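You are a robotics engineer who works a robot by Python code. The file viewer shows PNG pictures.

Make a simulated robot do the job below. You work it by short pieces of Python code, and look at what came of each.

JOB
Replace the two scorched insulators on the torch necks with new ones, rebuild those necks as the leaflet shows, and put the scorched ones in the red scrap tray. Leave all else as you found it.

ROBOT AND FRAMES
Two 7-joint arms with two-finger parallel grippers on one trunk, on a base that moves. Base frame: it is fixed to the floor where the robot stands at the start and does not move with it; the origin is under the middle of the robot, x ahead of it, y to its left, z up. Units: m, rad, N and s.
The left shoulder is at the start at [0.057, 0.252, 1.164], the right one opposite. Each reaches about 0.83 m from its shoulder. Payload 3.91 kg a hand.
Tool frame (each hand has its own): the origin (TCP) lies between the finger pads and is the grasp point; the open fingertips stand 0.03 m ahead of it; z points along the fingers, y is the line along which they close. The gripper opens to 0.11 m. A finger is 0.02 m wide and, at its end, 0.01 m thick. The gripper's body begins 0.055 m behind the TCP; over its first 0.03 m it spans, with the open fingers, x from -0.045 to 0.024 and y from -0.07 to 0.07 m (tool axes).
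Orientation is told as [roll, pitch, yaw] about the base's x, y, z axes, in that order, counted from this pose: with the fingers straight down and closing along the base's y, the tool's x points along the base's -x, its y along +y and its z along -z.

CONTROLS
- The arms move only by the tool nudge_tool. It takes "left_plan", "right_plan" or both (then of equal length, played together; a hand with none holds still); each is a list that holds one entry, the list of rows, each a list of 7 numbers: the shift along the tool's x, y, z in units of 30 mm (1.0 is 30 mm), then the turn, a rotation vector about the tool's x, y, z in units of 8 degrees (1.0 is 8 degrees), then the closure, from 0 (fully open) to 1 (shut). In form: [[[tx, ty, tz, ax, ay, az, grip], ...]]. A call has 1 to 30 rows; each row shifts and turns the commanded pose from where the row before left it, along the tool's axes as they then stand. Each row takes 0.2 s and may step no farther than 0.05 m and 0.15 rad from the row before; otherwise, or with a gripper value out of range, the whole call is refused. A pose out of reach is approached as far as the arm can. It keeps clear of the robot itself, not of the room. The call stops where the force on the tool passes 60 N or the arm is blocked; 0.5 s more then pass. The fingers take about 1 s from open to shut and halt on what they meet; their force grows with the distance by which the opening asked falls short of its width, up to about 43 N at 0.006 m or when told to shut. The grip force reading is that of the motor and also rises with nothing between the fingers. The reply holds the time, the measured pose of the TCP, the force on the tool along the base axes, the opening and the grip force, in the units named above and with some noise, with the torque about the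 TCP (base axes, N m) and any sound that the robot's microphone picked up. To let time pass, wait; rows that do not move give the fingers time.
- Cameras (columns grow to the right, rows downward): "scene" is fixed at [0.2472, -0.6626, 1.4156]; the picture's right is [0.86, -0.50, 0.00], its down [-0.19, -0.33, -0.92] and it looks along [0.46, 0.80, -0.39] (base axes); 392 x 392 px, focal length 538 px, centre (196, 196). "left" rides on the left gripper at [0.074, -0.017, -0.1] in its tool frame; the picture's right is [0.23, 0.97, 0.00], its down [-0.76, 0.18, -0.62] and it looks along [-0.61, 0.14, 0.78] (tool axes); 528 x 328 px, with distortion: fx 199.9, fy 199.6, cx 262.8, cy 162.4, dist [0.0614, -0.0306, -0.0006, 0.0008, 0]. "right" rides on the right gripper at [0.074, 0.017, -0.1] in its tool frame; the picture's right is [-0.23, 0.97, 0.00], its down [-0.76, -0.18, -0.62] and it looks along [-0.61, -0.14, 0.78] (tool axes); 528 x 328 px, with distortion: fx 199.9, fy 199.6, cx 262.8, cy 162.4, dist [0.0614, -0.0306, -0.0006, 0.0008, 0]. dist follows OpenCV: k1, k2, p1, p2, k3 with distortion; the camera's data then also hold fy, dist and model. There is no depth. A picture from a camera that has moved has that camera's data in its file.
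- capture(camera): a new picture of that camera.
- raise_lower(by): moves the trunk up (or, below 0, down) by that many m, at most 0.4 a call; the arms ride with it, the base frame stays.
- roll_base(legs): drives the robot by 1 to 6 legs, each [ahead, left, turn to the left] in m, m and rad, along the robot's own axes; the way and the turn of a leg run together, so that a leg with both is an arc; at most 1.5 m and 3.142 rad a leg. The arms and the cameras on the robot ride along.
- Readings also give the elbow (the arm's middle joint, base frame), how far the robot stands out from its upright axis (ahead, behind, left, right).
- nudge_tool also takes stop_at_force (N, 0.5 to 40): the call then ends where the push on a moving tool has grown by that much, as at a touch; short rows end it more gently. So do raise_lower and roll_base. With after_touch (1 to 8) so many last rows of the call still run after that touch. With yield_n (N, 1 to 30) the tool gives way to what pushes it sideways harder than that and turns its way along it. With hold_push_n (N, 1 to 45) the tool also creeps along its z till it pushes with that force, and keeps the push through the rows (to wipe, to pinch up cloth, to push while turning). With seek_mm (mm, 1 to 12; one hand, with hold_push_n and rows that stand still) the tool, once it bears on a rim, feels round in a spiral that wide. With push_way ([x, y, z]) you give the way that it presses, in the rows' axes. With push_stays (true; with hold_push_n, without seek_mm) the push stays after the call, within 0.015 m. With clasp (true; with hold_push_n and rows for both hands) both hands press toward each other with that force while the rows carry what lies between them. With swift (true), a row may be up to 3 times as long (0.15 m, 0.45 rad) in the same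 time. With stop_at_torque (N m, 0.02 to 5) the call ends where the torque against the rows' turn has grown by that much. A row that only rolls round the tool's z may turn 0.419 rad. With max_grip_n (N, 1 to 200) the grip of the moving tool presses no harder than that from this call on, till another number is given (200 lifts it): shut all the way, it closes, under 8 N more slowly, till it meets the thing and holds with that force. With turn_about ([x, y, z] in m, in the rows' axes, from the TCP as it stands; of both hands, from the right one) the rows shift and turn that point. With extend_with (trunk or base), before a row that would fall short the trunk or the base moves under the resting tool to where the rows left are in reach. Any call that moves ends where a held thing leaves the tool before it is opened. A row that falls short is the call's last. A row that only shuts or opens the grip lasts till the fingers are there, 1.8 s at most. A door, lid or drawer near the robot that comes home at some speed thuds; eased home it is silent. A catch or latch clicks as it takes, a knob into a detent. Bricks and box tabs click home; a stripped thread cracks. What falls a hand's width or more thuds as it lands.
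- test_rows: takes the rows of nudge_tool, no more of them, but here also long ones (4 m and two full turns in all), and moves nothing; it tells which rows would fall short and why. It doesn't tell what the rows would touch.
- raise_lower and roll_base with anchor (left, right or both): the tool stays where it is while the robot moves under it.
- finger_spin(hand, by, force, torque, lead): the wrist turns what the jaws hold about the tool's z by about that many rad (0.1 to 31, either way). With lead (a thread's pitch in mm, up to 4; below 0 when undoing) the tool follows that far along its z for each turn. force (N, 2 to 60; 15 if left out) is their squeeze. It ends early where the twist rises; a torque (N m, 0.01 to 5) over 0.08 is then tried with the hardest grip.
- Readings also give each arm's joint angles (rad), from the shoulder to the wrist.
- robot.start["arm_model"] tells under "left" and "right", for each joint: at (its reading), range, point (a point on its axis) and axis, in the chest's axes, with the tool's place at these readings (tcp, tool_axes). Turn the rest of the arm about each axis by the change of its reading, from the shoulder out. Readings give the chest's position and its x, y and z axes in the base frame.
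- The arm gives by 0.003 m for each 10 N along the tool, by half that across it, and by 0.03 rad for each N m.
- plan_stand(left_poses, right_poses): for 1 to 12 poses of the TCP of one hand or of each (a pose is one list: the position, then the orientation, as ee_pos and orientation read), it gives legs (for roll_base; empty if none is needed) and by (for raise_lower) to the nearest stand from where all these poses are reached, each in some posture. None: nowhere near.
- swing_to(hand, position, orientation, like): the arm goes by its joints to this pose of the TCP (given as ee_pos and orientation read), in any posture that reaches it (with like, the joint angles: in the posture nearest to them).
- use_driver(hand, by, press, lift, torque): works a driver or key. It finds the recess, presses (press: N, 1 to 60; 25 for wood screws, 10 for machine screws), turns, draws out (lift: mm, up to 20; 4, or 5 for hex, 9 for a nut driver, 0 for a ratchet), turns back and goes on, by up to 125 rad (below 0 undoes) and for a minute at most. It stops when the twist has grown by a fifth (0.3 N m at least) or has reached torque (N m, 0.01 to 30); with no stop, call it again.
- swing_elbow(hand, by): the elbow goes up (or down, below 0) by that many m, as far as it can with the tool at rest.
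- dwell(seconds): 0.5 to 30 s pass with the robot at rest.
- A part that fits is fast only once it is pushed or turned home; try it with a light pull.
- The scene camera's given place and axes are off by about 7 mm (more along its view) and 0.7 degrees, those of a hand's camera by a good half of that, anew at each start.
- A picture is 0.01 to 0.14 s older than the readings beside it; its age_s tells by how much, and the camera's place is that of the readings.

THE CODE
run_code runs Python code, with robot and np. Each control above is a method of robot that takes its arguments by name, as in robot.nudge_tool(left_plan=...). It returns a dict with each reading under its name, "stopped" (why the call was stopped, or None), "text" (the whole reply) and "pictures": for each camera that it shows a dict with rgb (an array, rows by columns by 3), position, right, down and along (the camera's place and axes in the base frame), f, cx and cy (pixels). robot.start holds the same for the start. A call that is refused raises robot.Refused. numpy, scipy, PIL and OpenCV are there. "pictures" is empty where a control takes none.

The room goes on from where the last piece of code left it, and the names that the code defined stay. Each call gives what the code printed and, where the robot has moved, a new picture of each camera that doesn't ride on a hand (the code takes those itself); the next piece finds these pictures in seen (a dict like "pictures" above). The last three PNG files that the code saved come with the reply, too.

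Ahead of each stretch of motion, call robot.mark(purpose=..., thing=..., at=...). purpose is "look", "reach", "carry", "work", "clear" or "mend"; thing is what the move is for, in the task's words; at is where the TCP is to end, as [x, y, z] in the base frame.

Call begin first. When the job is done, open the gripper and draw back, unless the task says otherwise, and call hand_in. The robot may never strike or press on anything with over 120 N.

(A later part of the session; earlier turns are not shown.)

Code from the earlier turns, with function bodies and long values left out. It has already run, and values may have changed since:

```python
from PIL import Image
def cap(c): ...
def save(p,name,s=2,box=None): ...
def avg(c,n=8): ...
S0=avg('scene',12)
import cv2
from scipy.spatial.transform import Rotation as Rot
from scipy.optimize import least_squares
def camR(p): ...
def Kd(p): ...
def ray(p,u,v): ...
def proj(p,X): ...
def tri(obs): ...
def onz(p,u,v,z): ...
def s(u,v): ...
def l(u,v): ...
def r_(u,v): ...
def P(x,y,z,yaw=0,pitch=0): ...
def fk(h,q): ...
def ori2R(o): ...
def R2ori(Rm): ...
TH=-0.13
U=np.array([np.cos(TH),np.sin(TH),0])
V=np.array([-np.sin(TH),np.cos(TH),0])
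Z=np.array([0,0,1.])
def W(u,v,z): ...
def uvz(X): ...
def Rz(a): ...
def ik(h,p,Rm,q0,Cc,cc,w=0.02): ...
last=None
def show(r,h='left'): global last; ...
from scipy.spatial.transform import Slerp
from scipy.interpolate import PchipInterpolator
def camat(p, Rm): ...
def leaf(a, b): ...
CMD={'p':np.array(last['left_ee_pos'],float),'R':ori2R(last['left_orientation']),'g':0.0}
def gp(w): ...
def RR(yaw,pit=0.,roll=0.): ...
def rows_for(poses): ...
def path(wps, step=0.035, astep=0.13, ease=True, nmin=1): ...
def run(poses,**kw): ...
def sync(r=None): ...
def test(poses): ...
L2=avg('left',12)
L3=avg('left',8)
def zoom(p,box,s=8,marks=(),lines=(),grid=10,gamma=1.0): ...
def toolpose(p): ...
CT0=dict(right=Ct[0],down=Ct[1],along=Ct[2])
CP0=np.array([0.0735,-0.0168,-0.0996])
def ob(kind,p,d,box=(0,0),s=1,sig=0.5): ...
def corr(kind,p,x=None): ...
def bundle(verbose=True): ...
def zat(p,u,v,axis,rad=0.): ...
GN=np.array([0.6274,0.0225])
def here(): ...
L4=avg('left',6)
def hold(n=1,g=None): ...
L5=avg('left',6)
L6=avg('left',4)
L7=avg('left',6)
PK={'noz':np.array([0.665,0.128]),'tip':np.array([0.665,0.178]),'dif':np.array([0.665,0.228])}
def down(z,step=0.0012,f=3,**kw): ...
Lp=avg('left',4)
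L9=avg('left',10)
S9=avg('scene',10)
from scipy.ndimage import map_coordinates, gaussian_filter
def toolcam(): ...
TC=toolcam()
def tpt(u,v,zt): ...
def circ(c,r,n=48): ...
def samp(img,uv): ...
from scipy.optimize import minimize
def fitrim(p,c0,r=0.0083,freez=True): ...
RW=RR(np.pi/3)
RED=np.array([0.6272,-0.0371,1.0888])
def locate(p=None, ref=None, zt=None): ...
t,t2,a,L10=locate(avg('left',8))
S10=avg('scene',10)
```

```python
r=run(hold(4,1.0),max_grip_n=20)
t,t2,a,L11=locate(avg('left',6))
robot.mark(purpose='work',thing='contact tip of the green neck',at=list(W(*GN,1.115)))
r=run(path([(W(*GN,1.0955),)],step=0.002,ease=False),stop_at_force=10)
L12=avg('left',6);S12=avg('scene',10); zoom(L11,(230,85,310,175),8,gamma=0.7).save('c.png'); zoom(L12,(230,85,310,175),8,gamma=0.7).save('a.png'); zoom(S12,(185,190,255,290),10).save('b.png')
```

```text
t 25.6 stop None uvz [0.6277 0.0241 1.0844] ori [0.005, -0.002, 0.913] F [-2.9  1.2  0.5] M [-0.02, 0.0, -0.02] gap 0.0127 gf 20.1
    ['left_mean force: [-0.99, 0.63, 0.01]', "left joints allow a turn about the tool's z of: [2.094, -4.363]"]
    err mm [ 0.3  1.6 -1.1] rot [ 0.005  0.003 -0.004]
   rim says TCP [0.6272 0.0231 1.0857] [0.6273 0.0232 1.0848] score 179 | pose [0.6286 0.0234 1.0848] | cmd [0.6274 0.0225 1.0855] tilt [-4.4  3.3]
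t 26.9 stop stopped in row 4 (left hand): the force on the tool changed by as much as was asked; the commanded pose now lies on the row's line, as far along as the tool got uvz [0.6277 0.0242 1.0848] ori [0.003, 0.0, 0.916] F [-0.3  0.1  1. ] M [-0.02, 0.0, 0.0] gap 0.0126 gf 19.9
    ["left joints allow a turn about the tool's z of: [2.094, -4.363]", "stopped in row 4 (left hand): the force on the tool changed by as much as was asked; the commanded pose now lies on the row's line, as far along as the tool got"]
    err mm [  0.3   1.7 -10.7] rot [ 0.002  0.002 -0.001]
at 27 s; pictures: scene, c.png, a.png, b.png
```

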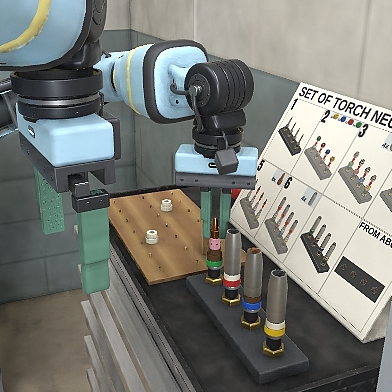

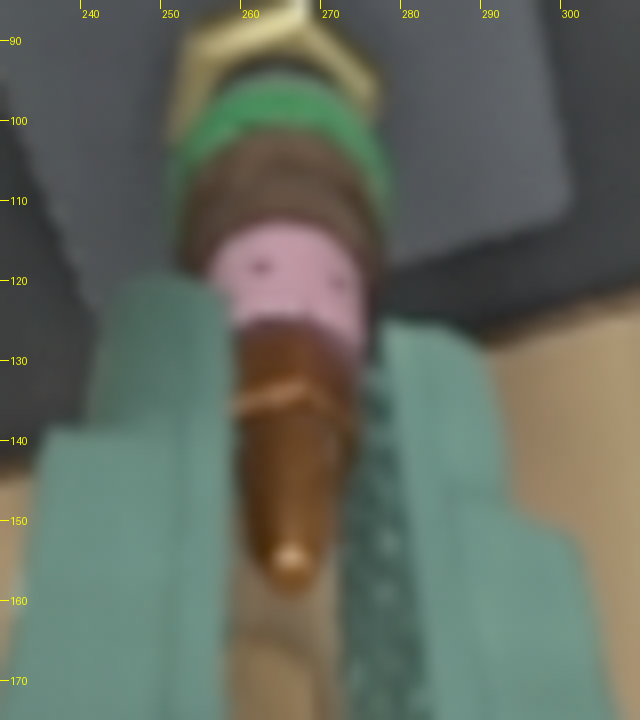

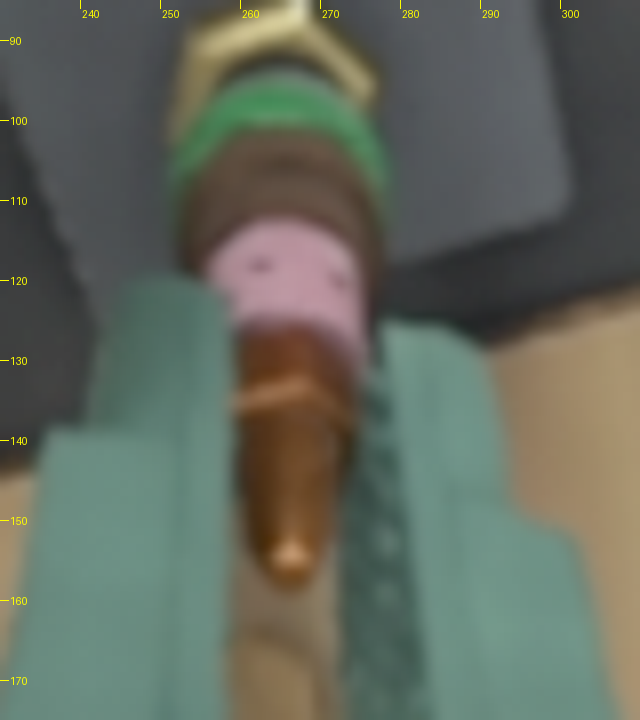

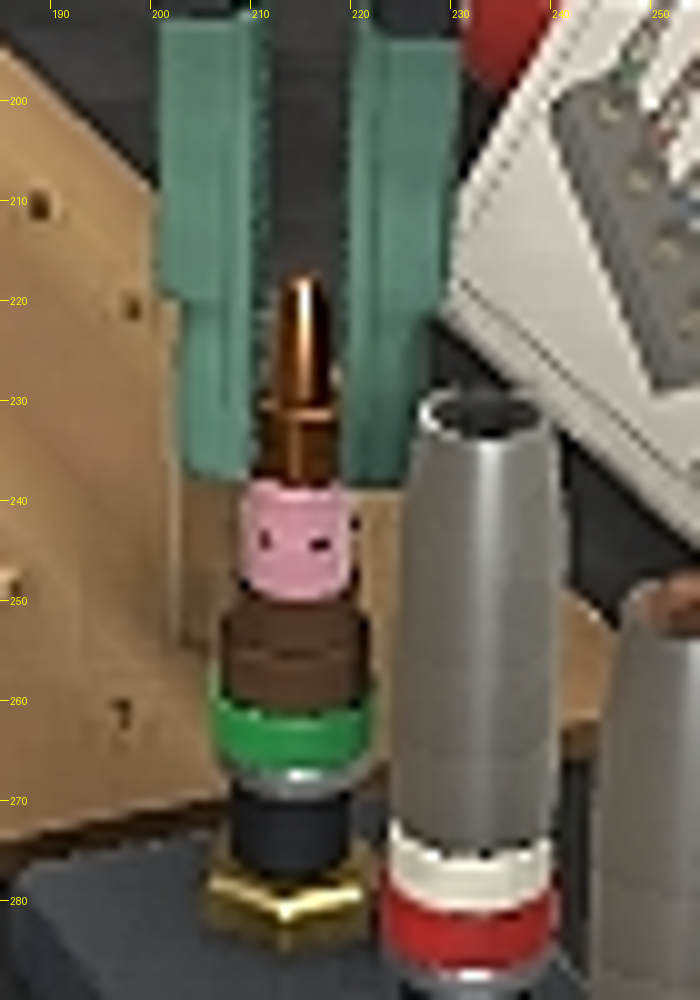

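```python
CMD['p'][2]=1.0858
robot.mark(purpose='work',thing='contact tip of the green neck',at=list(W(*GN,1.087)))
r=robot.finger_spin(hand='left',by=-6.3,force=20,torque=0.4,lead=-1.0)
print(r['text']); show(r)
L13=avg('left',6);S13=avg('scene',10); zoom(L13,(200,20,380,180),6,gamma=0.7).save('a.png'); zoom(S13,(185,190,255,290),10).save('b.png')
```

```text
time_s: 49.3
left_ee_pos: [0.6252, -0.0582, 1.0858]
left_orientation: [-0.002, -0.006, -2.207]
left_wrist_force: [0.0, 0.3, -0.1]
left_mean force: [-0.15, 0.22, -0.11]
left_moment: [0.01, 0.0, -0.02]
left_finger_gap: 0.0214
left_grip_force: 0.1
left_joint angles: [2.409, 0.251, -1.792, 1.518, -1.157, 1.485, 2.257]
left_elbow: [0.5259, 0.2335, 1.2923]
right_ee_pos: [0.3601, -0.2443, 1.2098]
right_orientation: [0.001, 0.003, -0.006]
right_wrist_force: [-0.2, -0.1, -0.6]
right_mean force: [-0.11, -0.05, -0.11]
right_moment: [-0.04, 0.0, -0.01]
right_finger_gap: 0.1101
right_grip_force: 0.0
right_joint angles: [0.367, 2.454, 0.848, 2.306, -0.485, 1.377, -2.196]
right_elbow: [0.1682, -0.4808, 1.4317]
trunk travel left (down, up): [-0.424, 0.09]
robot x, y, heading: [0.1282, -0.0353, -0.114]
stands out: [0.557, 0.28, 0.375, 0.523]
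chest position: [0.1666, -0.0342, 1.1708]
chest axes: [[0.906, -0.1068, -0.4097], [0.1171, 0.9931, 0.0], [0.4069, -0.048, 0.9122]]
fingers rolled: -6.301
strokes: 3
t 49.3 stop None uvz [0.6275 0.0233 1.0858] ori [-0.002, -0.006, -2.207] F [-0.   0.3 -0.1] M [0.01, 0.0, -0.02] gap 0.0214 gf 0.1
at 49 s; pictures: scene, a.png, b.png
```

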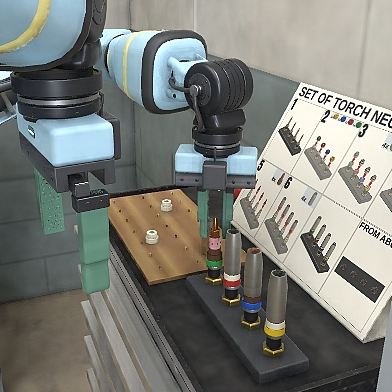

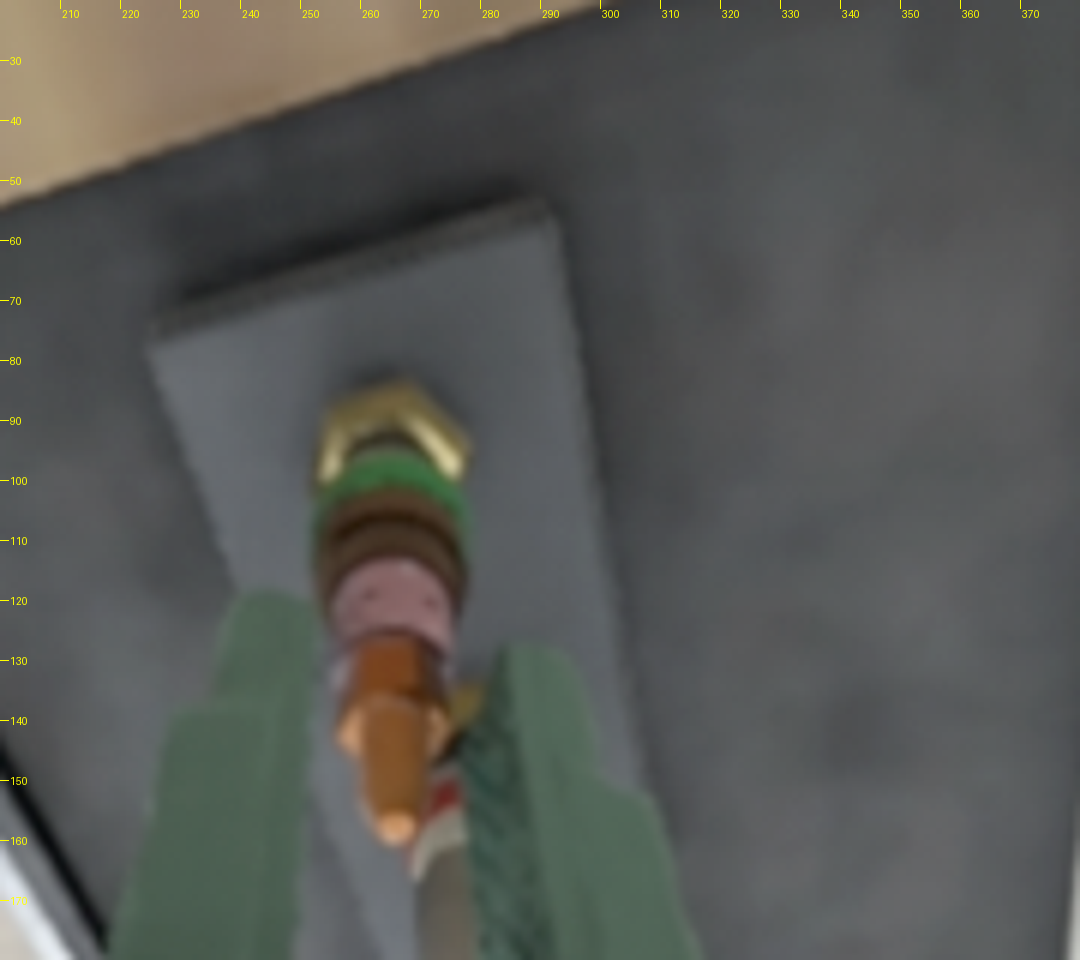

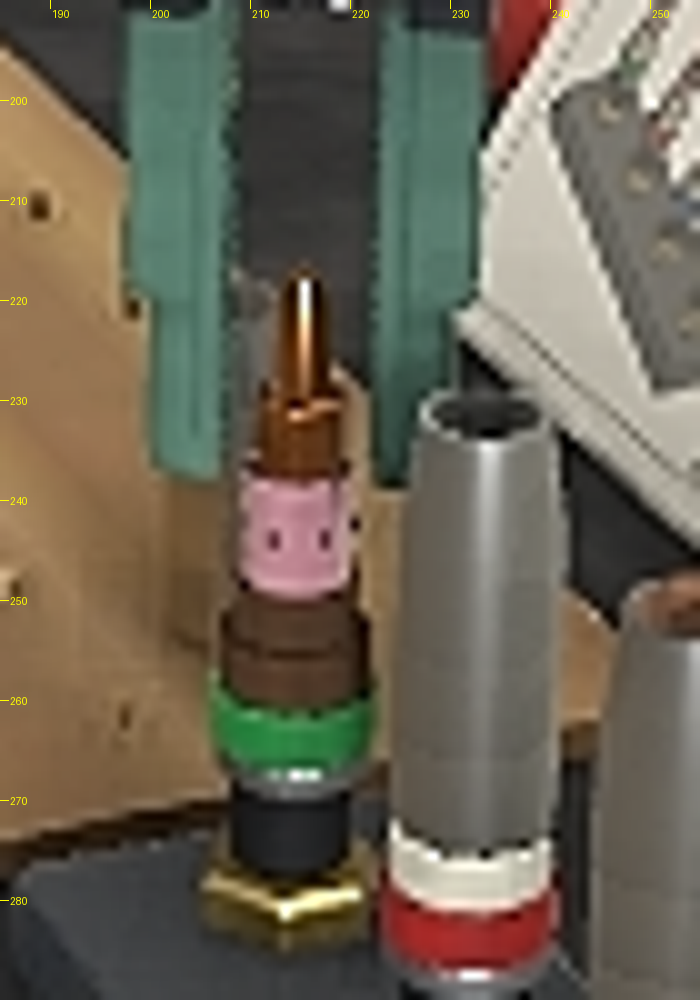

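```python
def shift(pa,pb,box,ch=None):
    A=np.asarray(pa['rgb']).astype(float);B=np.asarray(pb['rgb']).astype(float)
    A=gaussian_filter(A,(0.6,0.6,0));B=gaussian_filter(B,(0.6,0.6,0))
    yy,xx=np.mgrid[box[1]:box[3],box[0]:box[2]]
    def f(x):
        return np.concatenate([(map_coordinates(B[...,k],[yy+x[1],xx+x[0]],order=3,mode='nearest')*x[2]+x[3]-A[yy,xx,k]).ravel() for k in range(3)])
    return least_squares(f,[0,0,1,0],loss='soft_l1',f_scale=5).x[:2].round(2)
for n,b in dict(tip=(212,215,219,224),dif=(210,245,220,253),ring=(206,257,222,270),nut=(204,274,222,286),ynut=(260,338,286,358),plate=(250,365,312,385),leaf=(300,130,380,200)).items(): print(n,shift(S10,S13,b),shift(S10,S12,b))
a=np.hstack([np.array(zoom(p,(200,210,230,272),16,grid=5)) for p in (S10,S12,S13)]); Image.fromarray(a).save('a.png')
```

```text
tip [ 0.02 -0.14] [-0.01 -0.05]
dif [-0.25 -0.18] [0.07 0.02]
ring [-0.02 -0.06] [-0.01  0.01]
nut [-0.01 -0.  ] [-0.01 -0.  ]
ynut [0.01 0.01] [-0.01  0.04]
plate [ 0.03 -0.07] [ 0.02 -0.02]
leaf [ 0. -0.] [0. 0.]
at 49 s; pictures: a.png
```

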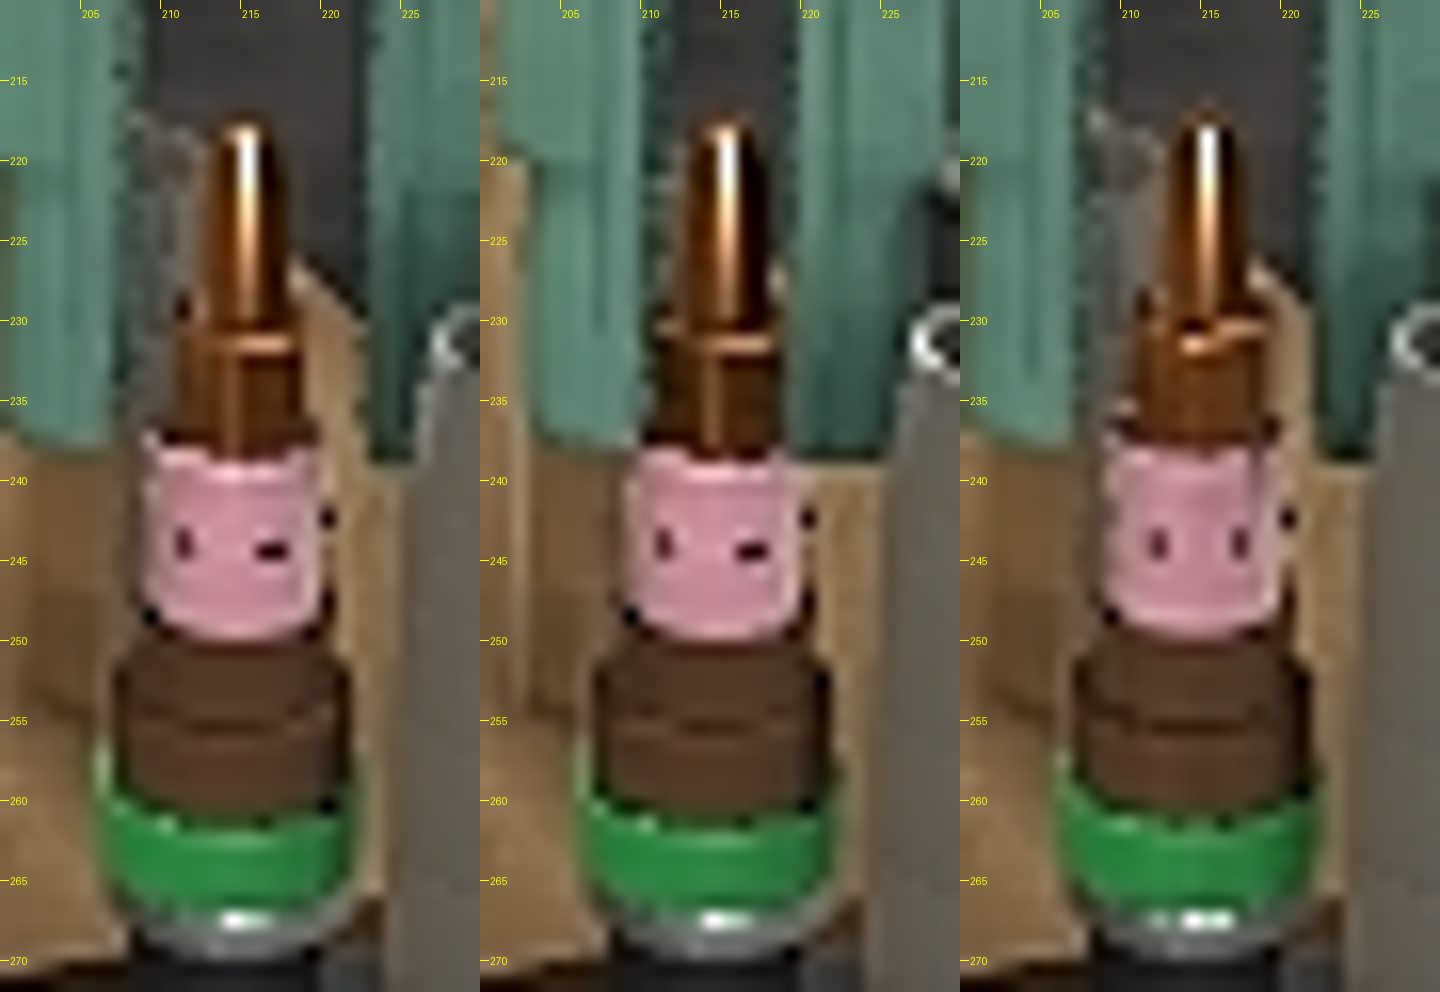

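```python
def rect(p,a0,a1,b0,b1,res=0.0002):
    c=corr('L',p); na=int((a1-a0)*0.419/res); nb=int((b1-b0)*0.304/res)
    A,B=np.meshgrid(np.linspace(a0,a1,na),np.linspace(b1,b0,nb))
    X=(0.765+0.15*B)[...,None]*U+(0.252-0.419*A)[...,None]*V+(0.956+0.264*B)[...,None]*Z
    uv=proj(c,X.reshape(-1,3)).reshape(nb,na,2).astype(np.float32)-.5
    return cv2.remap(p['rgb'],uv[...,0],uv[...,1],cv2.INTER_CUBIC)
ims=[rect(p,0.0,0.3,0.03,0.5,0.00028) for p in (L2,L13,Lp)]
Image.fromarray(np.hstack(ims)).save('a.png')
save(L13,'b.png',2.5); save(Lp,'c.png',2.5)
```

```text
at 49 s; pictures: a.png, b.png, c.png
```

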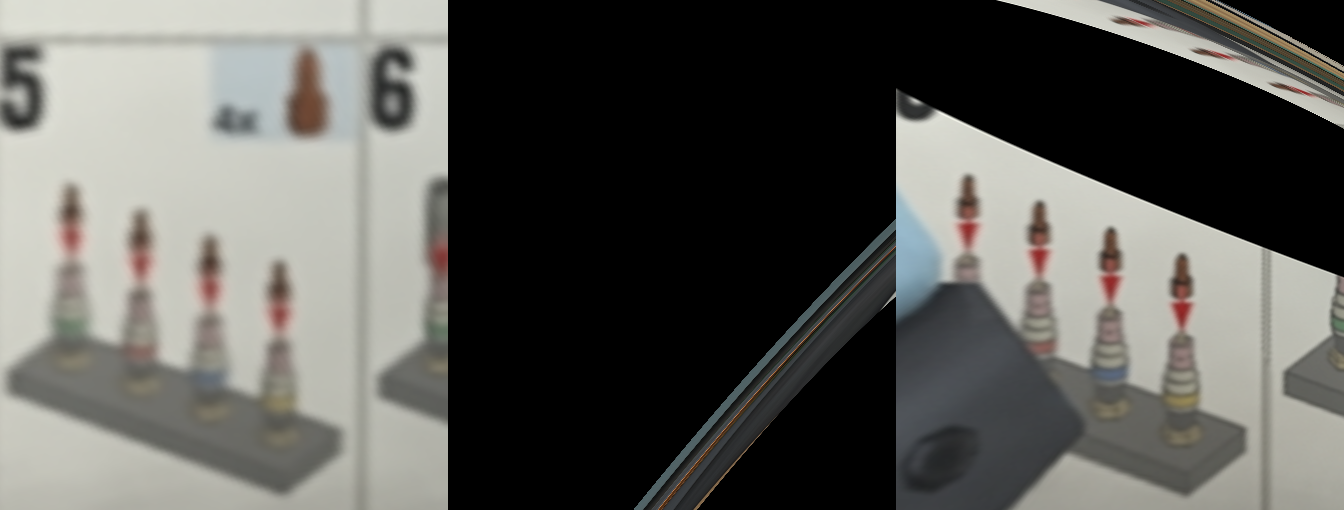

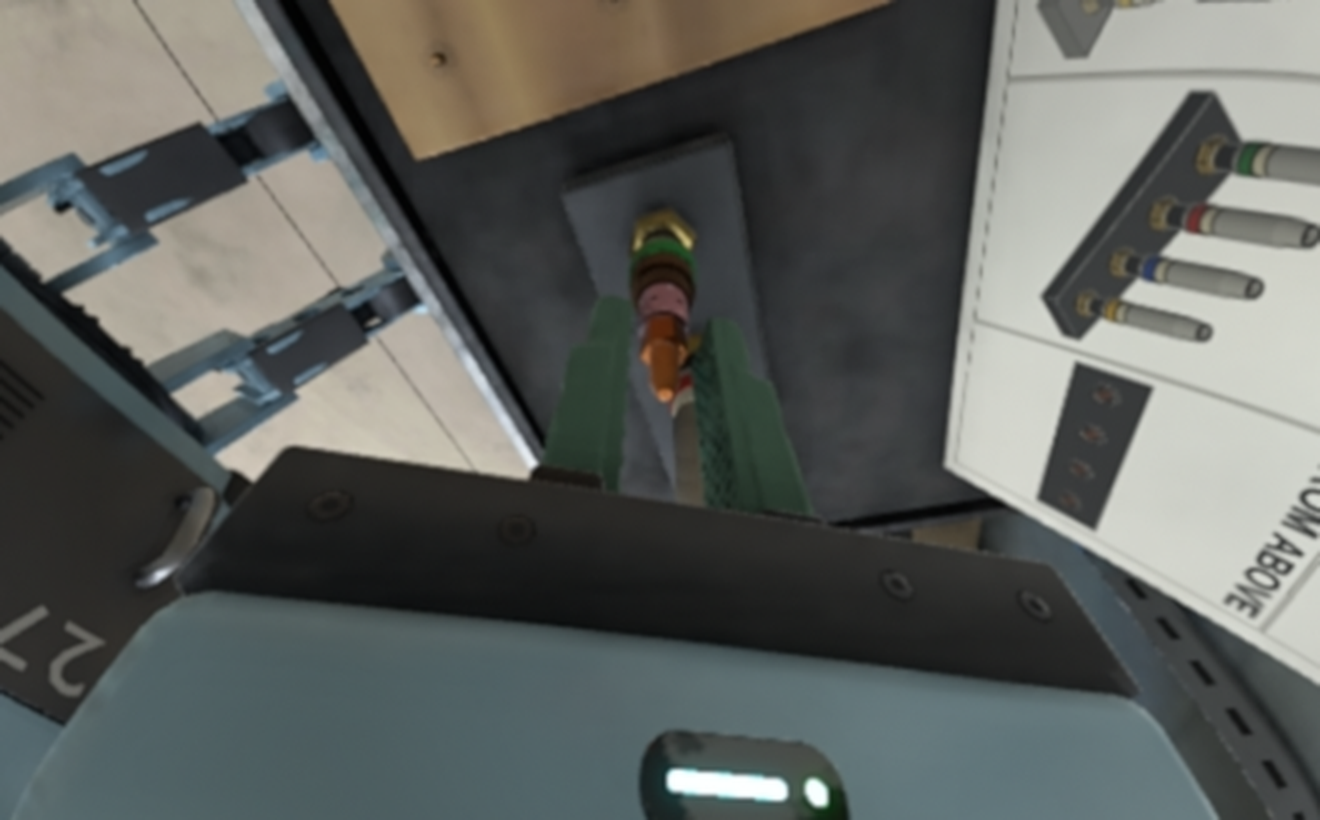

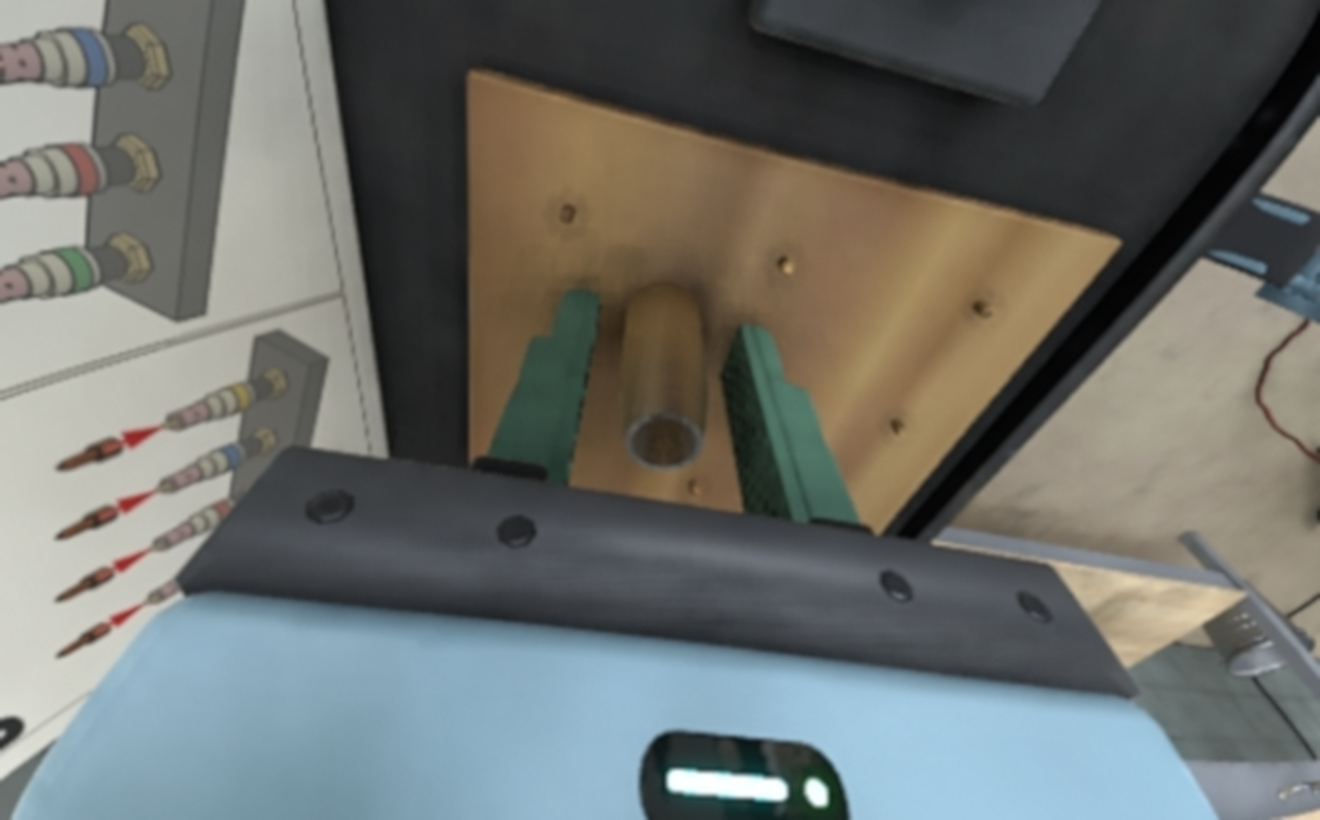

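```python
robot.mark(purpose='work',thing='contact tip of the green neck',at=list(W(*GN,1.09)))
r=robot.finger_spin(hand='left',by=-19,force=15,lead=-1.0)
print(r['text'].split('chest axes')[1]); show(r); print(r['left_joint angles'])
L14=avg('left',6);S14=avg('scene',10); zoom(L14,(200,20,380,180),6,gamma=0.7).save('a.png')
a=np.hstack([np.array(zoom(p,(200,205,230,272),14,grid=5)) for p in (S10,S13,S14)]); Image.fromarray(a).save('b.png')
```

```text
: [[0.9056, -0.1068, -0.4105], [0.1171, 0.9931, 0.0], [0.4077, -0.0481, 0.9118]]
fingers rolled: -16.581
strokes: 6
t 114.8 stop None uvz [0.627  0.0223 1.0882] ori [-0.004, -0.011, -1.32] F [ 0.1 -0.3  0.2] M [0.01, -0.01, 0.02] gap 0.0213 gf 0.0
[2.639, 0.169, -2.105, 1.522, -0.878, 1.267, 3.009]
at 115 s; pictures: scene, a.png, b.png
```

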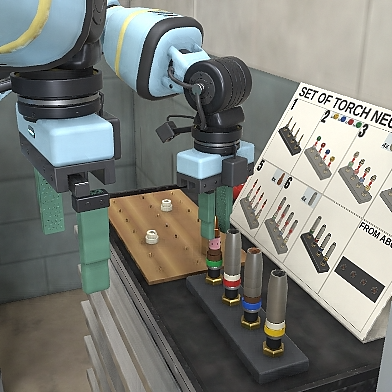

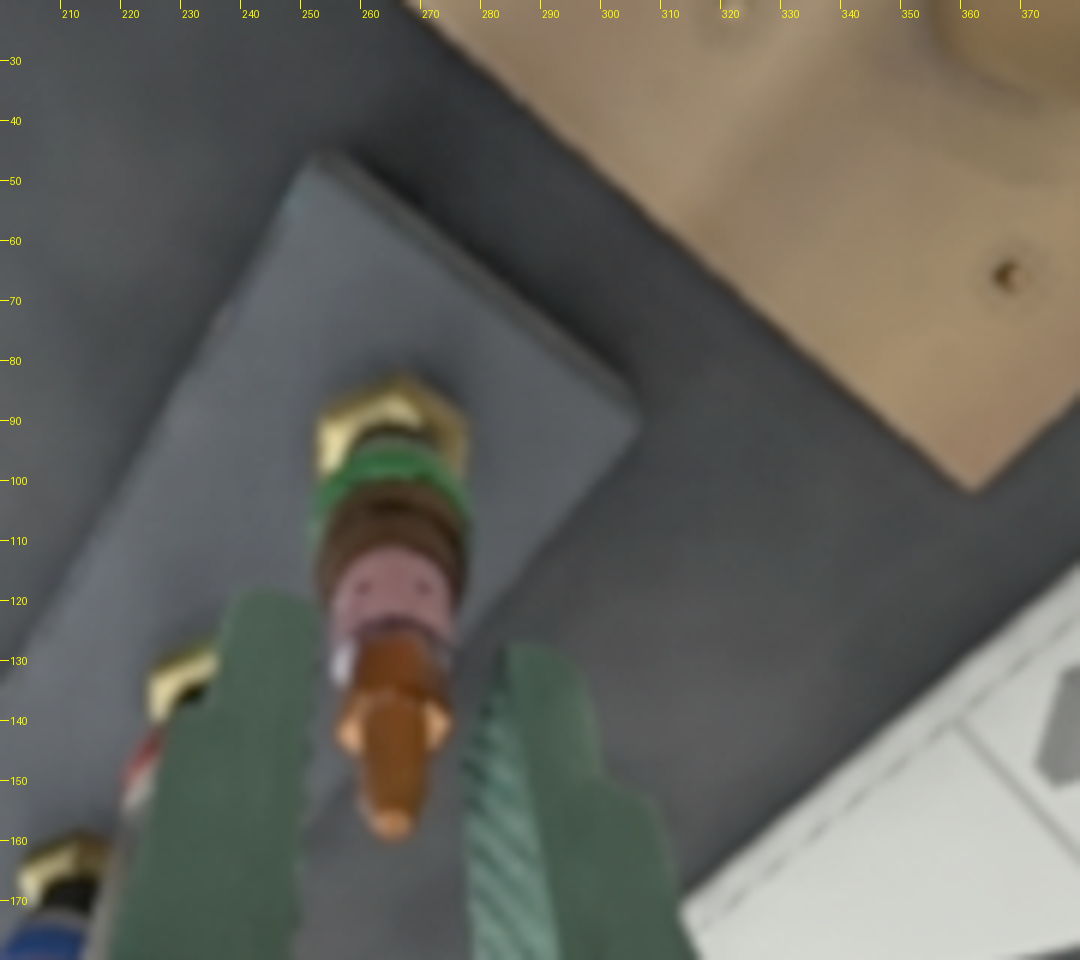

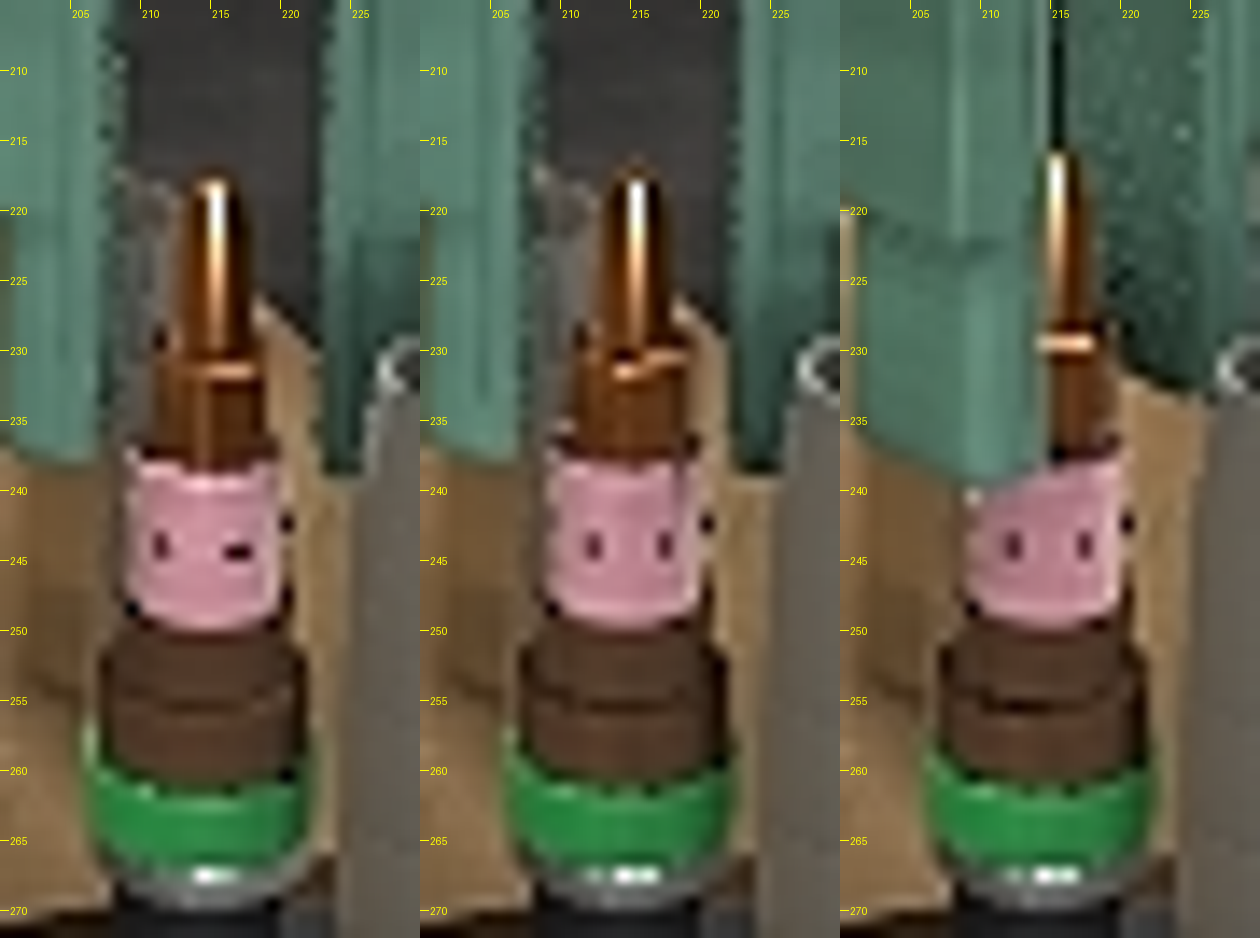

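```python
r=robot.finger_spin(hand='left',by=-14,force=15,lead=-1.0)
print(r['text'].split('chest axes')[1]); show(r); print(r['left_joint angles'])
L15=avg('left',6);S15=avg('scene',10); zoom(L15,(200,20,380,180),6,gamma=0.7).save('a.png')
a=np.hstack([np.array(zoom(p,(200,205,230,272),14,grid=5)) for p in (S10,S14,S15)]); Image.fromarray(a).save('b.png')
```

```text
: [[0.9048, -0.1067, -0.4123], [0.1171, 0.9931, 0.0], [0.4095, -0.0483, 0.911]]
fingers rolled: -3.142
strokes: 2
stopped: it has come off its thread and is still held
t 130.4 stop it has come off its thread and is still held uvz [0.6288 0.0243 1.0931] ori [0.003, -0.008, -1.316] F [ 0.2 -0.6  0.2] M [0.0, 0.02, -0.03] gap 0.0126 gf 12.2
[2.653, 0.169, -2.107, 1.522, -0.871, 1.272, 3.009]
at 130 s; pictures: scene, a.png, b.png
```

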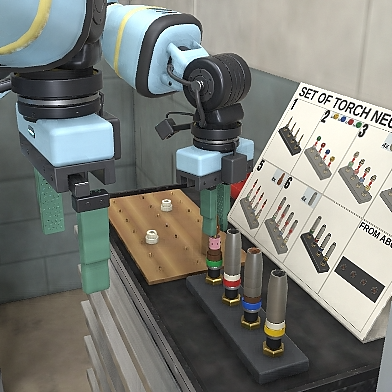

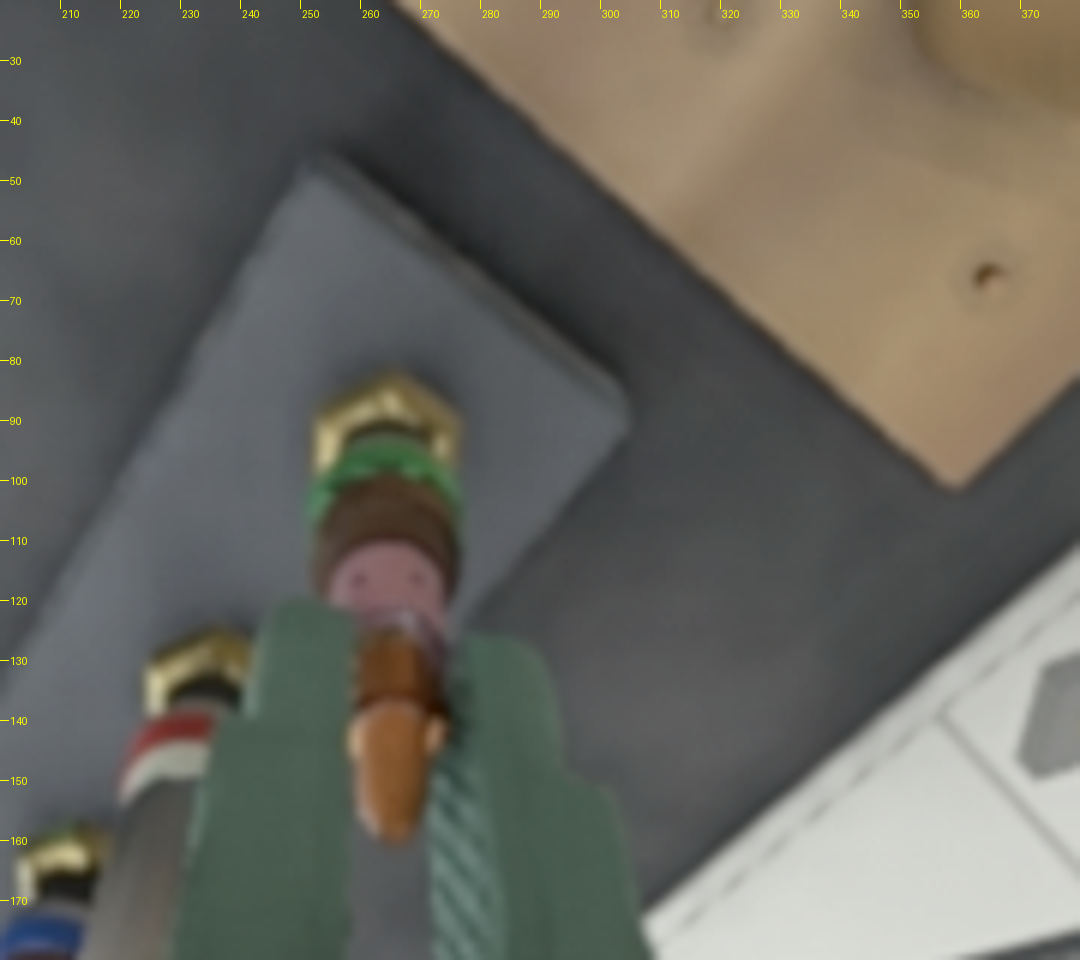

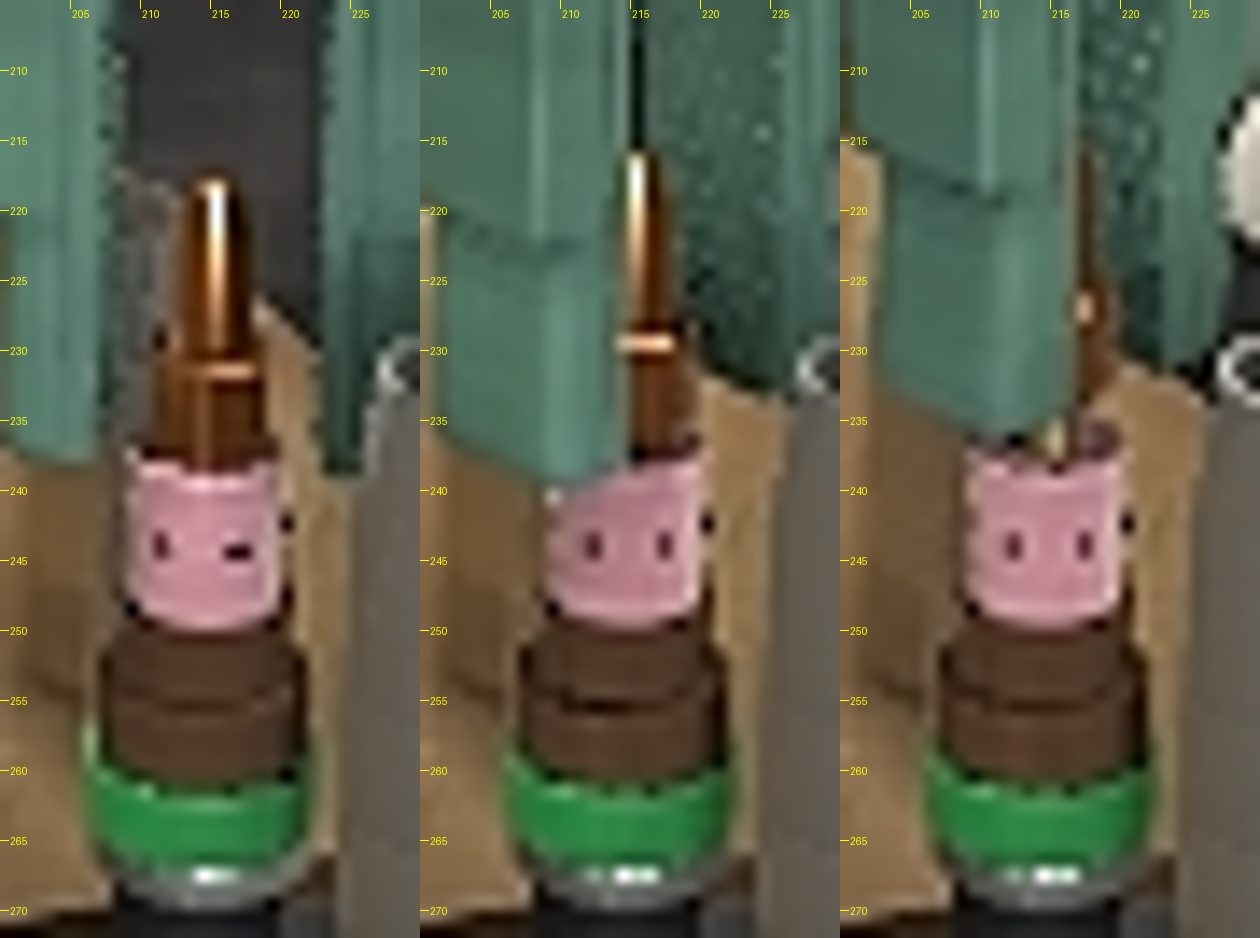

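```python
a,b=toolpose(L15); print(uvz(a),R2ori(b))
CMD['p']=(a+np.array(last['left_ee_pos']))/2; y0=last['left_orientation'][2]-TH; CMD['R']=RR(y0); CMD['g']=1.0
y0+=2*np.pi
def path(wps,step=0.035,astep=0.13,ease=True,nmin=1,amax=0.148):
    Ps=[CMD['p']];Rs=[CMD['R']];Gs=[CMD['g']]
    for w in wps:
        Ps.append(np.array(w[0],float)); Rs.append(Rs[-1] if len(w)<2 or w[1] is None else w[1]); Gs.append(Gs[-1] if len(w)<3 or w[2] is None else w[2])
    c=[0]
    for i in range(1,len(Ps)):
        c.append(c[-1]+max(np.linalg.norm(Ps[i]-Ps[i-1])/step,Rot.from_matrix(Rs[i-1].T@Rs[i]).magnitude()/astep,0.3))
    c=np.array(c); Pu=np.array([uvz(p) for p in Ps]); f=PchipInterpolator(c,Pu); sl=Slerp(c,Rot.from_matrix(Rs))
    n=max(nmin,int(np.ceil(c[-1]-1e-6))+(1 if ease and c[-1]>1.5 else 0))
    while True:
        w=np.ones(n)
        if ease and n>2: w[0]=0.55;w[-1]=0.45
        ts=np.minimum(np.cumsum(w)/w.sum()*c[-1],c[-1])
        poses=[(W(*f(t)),sl(t).as_matrix(),float(np.interp(t,c,Gs))) for t in ts]
        rw=np.array(rows_for(poses))
        if np.linalg.norm(rw[:,:3],axis=1).max()*0.03<0.048 and np.linalg.norm(rw[:,3:6],axis=1).max()*np.radians(8)<amax: return poses
        n+=1
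robot.mark(purpose='carry',thing='contact tip of the green neck',at=list(W(*PK['tip'],0.998)))
c0=uvz(CMD['p'])
ps=path([(W(c0[0],c0[1],1.108),),(W(0.63,0.05,1.118),RR(y0-1.0)),(W(0.64,0.13,1.105),RR(y0-2.6)),(W(0.66,0.172,1.065),RR(np.pi/3+0.3)),(W(*PK['tip'],1.03),RW),(W(*PK['tip'],1.006),RW)],step=0.012,astep=0.14)
print(len(ps))
ps=path([(W(c0[0],c0[1],1.108),)],step=0.008,ease=False)
sv={k:(v.copy() if hasattr(v,'copy') else v) for k,v in CMD.items()}; CMD['p']=ps[-1][0]
ps+=path([(W(0.63,0.05,1.118),RR(y0-1.0)),(W(0.64,0.13,1.105),RR(y0-2.6)),(W(0.66,0.172,1.065),RR(np.pi/3+0.3)),(W(*PK['tip'],1.03),RW),(W(*PK['tip'],1.007),RW)],step=0.02,astep=0.25,amax=0.3)
CMD.update(sv); print(len(ps))
r=run(ps,swift=True); print(r['left_joint angles'])
here()
L16=avg('left',6);S16=avg('scene',10); zoom(L16,(200,20,380,200),6,gamma=0.7).save('a.png'); zoom(S16,(160,190,240,280),10).save('b.png')
```

```text
[0.626  0.022  1.0932] [ 0.0031 -0.0114 -1.3126]
35
21
t 135.2 stop None uvz [0.6627 0.1778 1.0074] ori [-0.007, 0.007, 0.923] F [-0.1  0.6 -0.2] M [0.02, -0.01, 0.03] gap 0.0122 gf 20.4
    ["left joints allow a turn about the tool's z of: [1.745, -4.189]"]
    err mm [-2.3 -0.2  0.4] rot [-0.01  -0.001  0.006]
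[2.18, 0.632, -1.73, 1.63, -1.422, 1.504, -1.119]
   here [0.6643 0.1778 1.0075] ori [-0.005   0.0062 -0.5169] tip [0.6643 0.1776 0.9775]
at 135 s; pictures: scene, a.png, b.png
```

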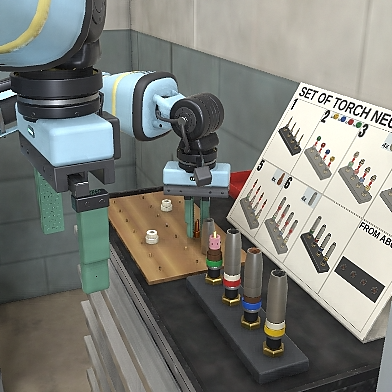

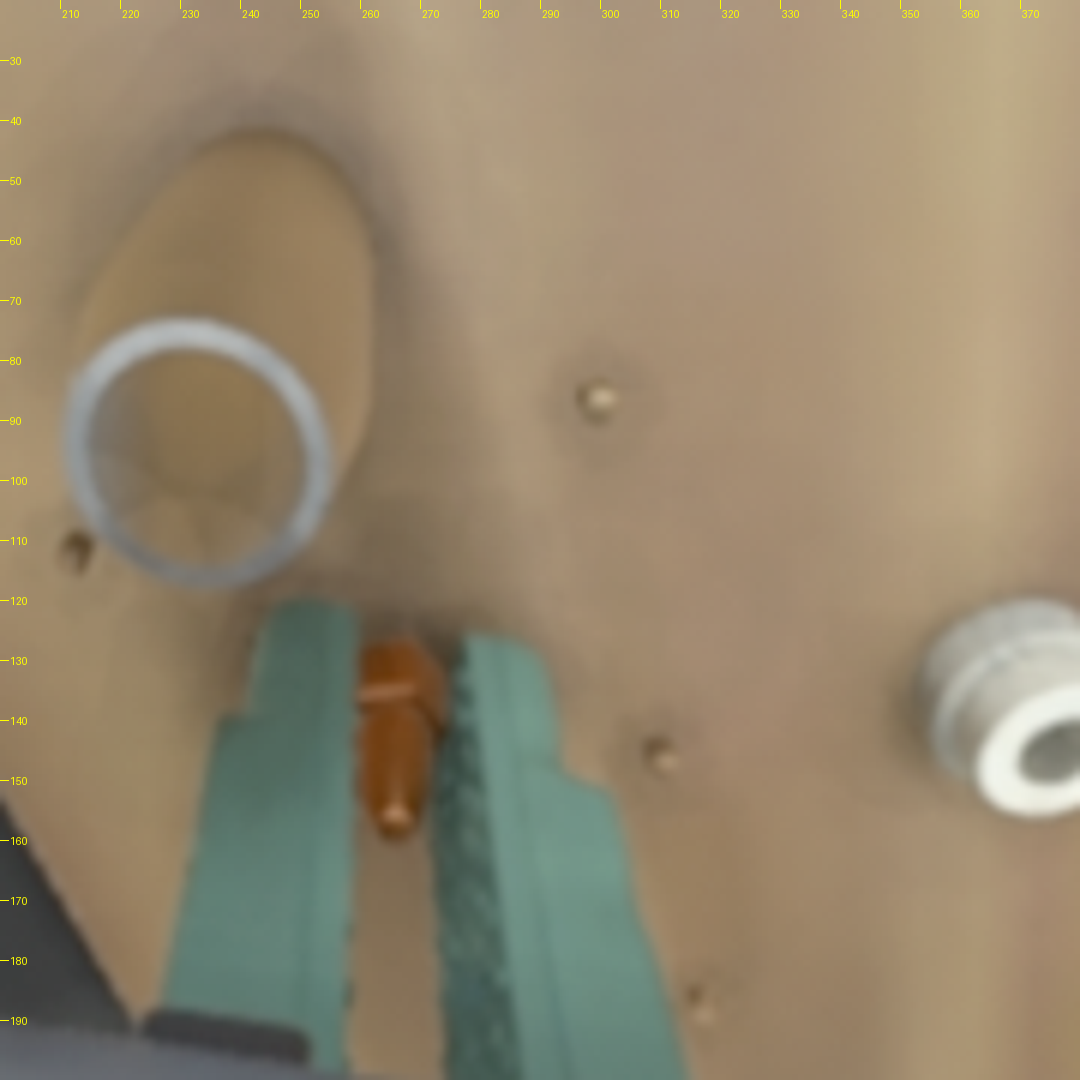

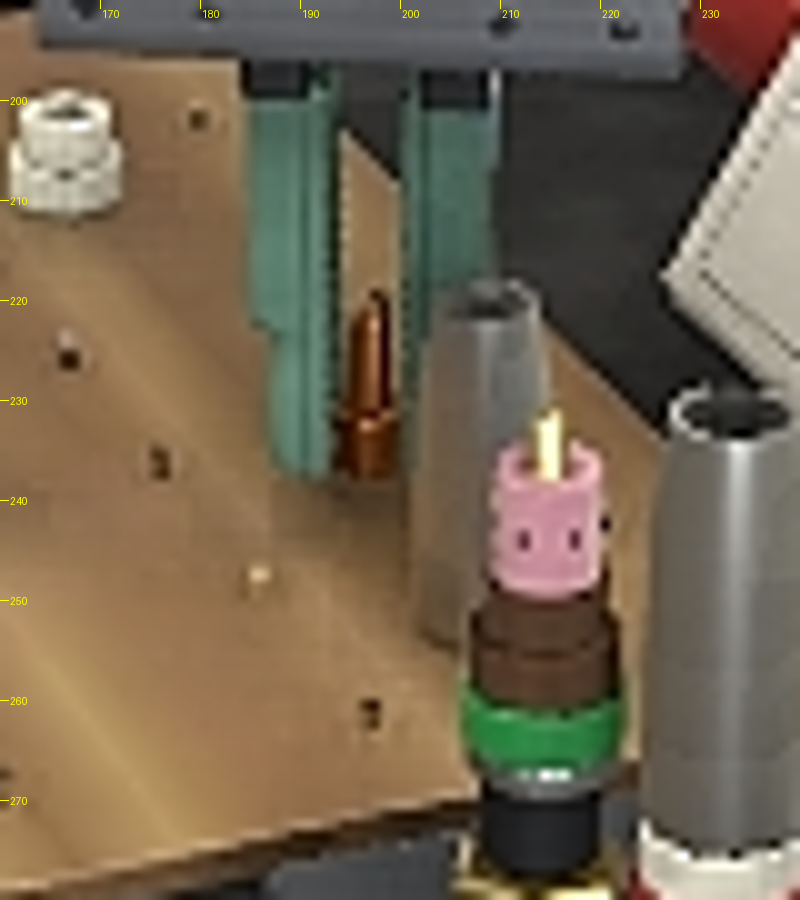

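```python
CMD['R']=RR(np.pi/3+0.006,0.005,-0.005); CMD['p']=W(0.6637,0.1778,1.0074)
r=run(path([(W(0.6637,0.1778,1.0015),RW)],step=0.004,ease=False))
r=down(0.994,step=0.001)
here()
L17=avg('left',6)
```

```text
t 135.9 stop None uvz [0.6653 0.1774 0.9998] ori [-0.004, -0.003, 0.914] F [-0.  -0.7 -0.9] M [0.03, -0.01, -0.01] gap 0.0122 gf 21.3
    ["left joints allow a turn about the tool's z of: [1.745, -4.189]"]
    err mm [ 1.6 -0.4 -1.7] rot [-0.    -0.005 -0.003]
t 137.3 stop stopped in row 5 (left hand): the force on the tool changed by as much as was asked; the commanded pose now lies on the row's line, as far along as the tool got uvz [0.6656 0.1756 0.9993] ori [-0.004, -0.001, 0.914] F [ 0.3 -0.4  0.8] M [0.0, -0.02, 0.01] gap 0.0122 gf 20.3
    ["left joints allow a turn about the tool's z of: [1.745, -4.189]", "stopped in row 5 (left hand): the force on the tool changed by as much as was asked; the commanded pose now lies on the row's line, as far along as the tool got"]
    err mm [ 1.9 -2.2  5.3] rot [-0.002 -0.004 -0.003]
   here [0.6654 0.178  1.0002] ori [-0.0056 -0.004  -0.5249] tip [0.6656 0.178  0.9702]
at 137 s; pictures: scene
```

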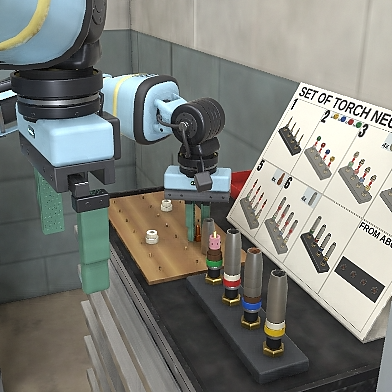

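```python
S17=avg('scene',10); Sc=corr('S',S0)
def cyl(c,r,z): return circ(W(c[0],c[1],z),r)
zoom(S17,(140,205,225,262),14,lines=[proj(Sc,cyl((0.6655,0.1775),0.0062,0.9655)),proj(Sc,cyl((0.6630,0.1274),0.0115,0.9655)),proj(Sc,cyl((0.5864,0.2049),0.0115,0.9655))]).save('a.png')
zoom(L17,(230,100,310,180),10,gamma=0.7).save('b.png')
```

```text
at 137 s; pictures: a.png, b.png
```

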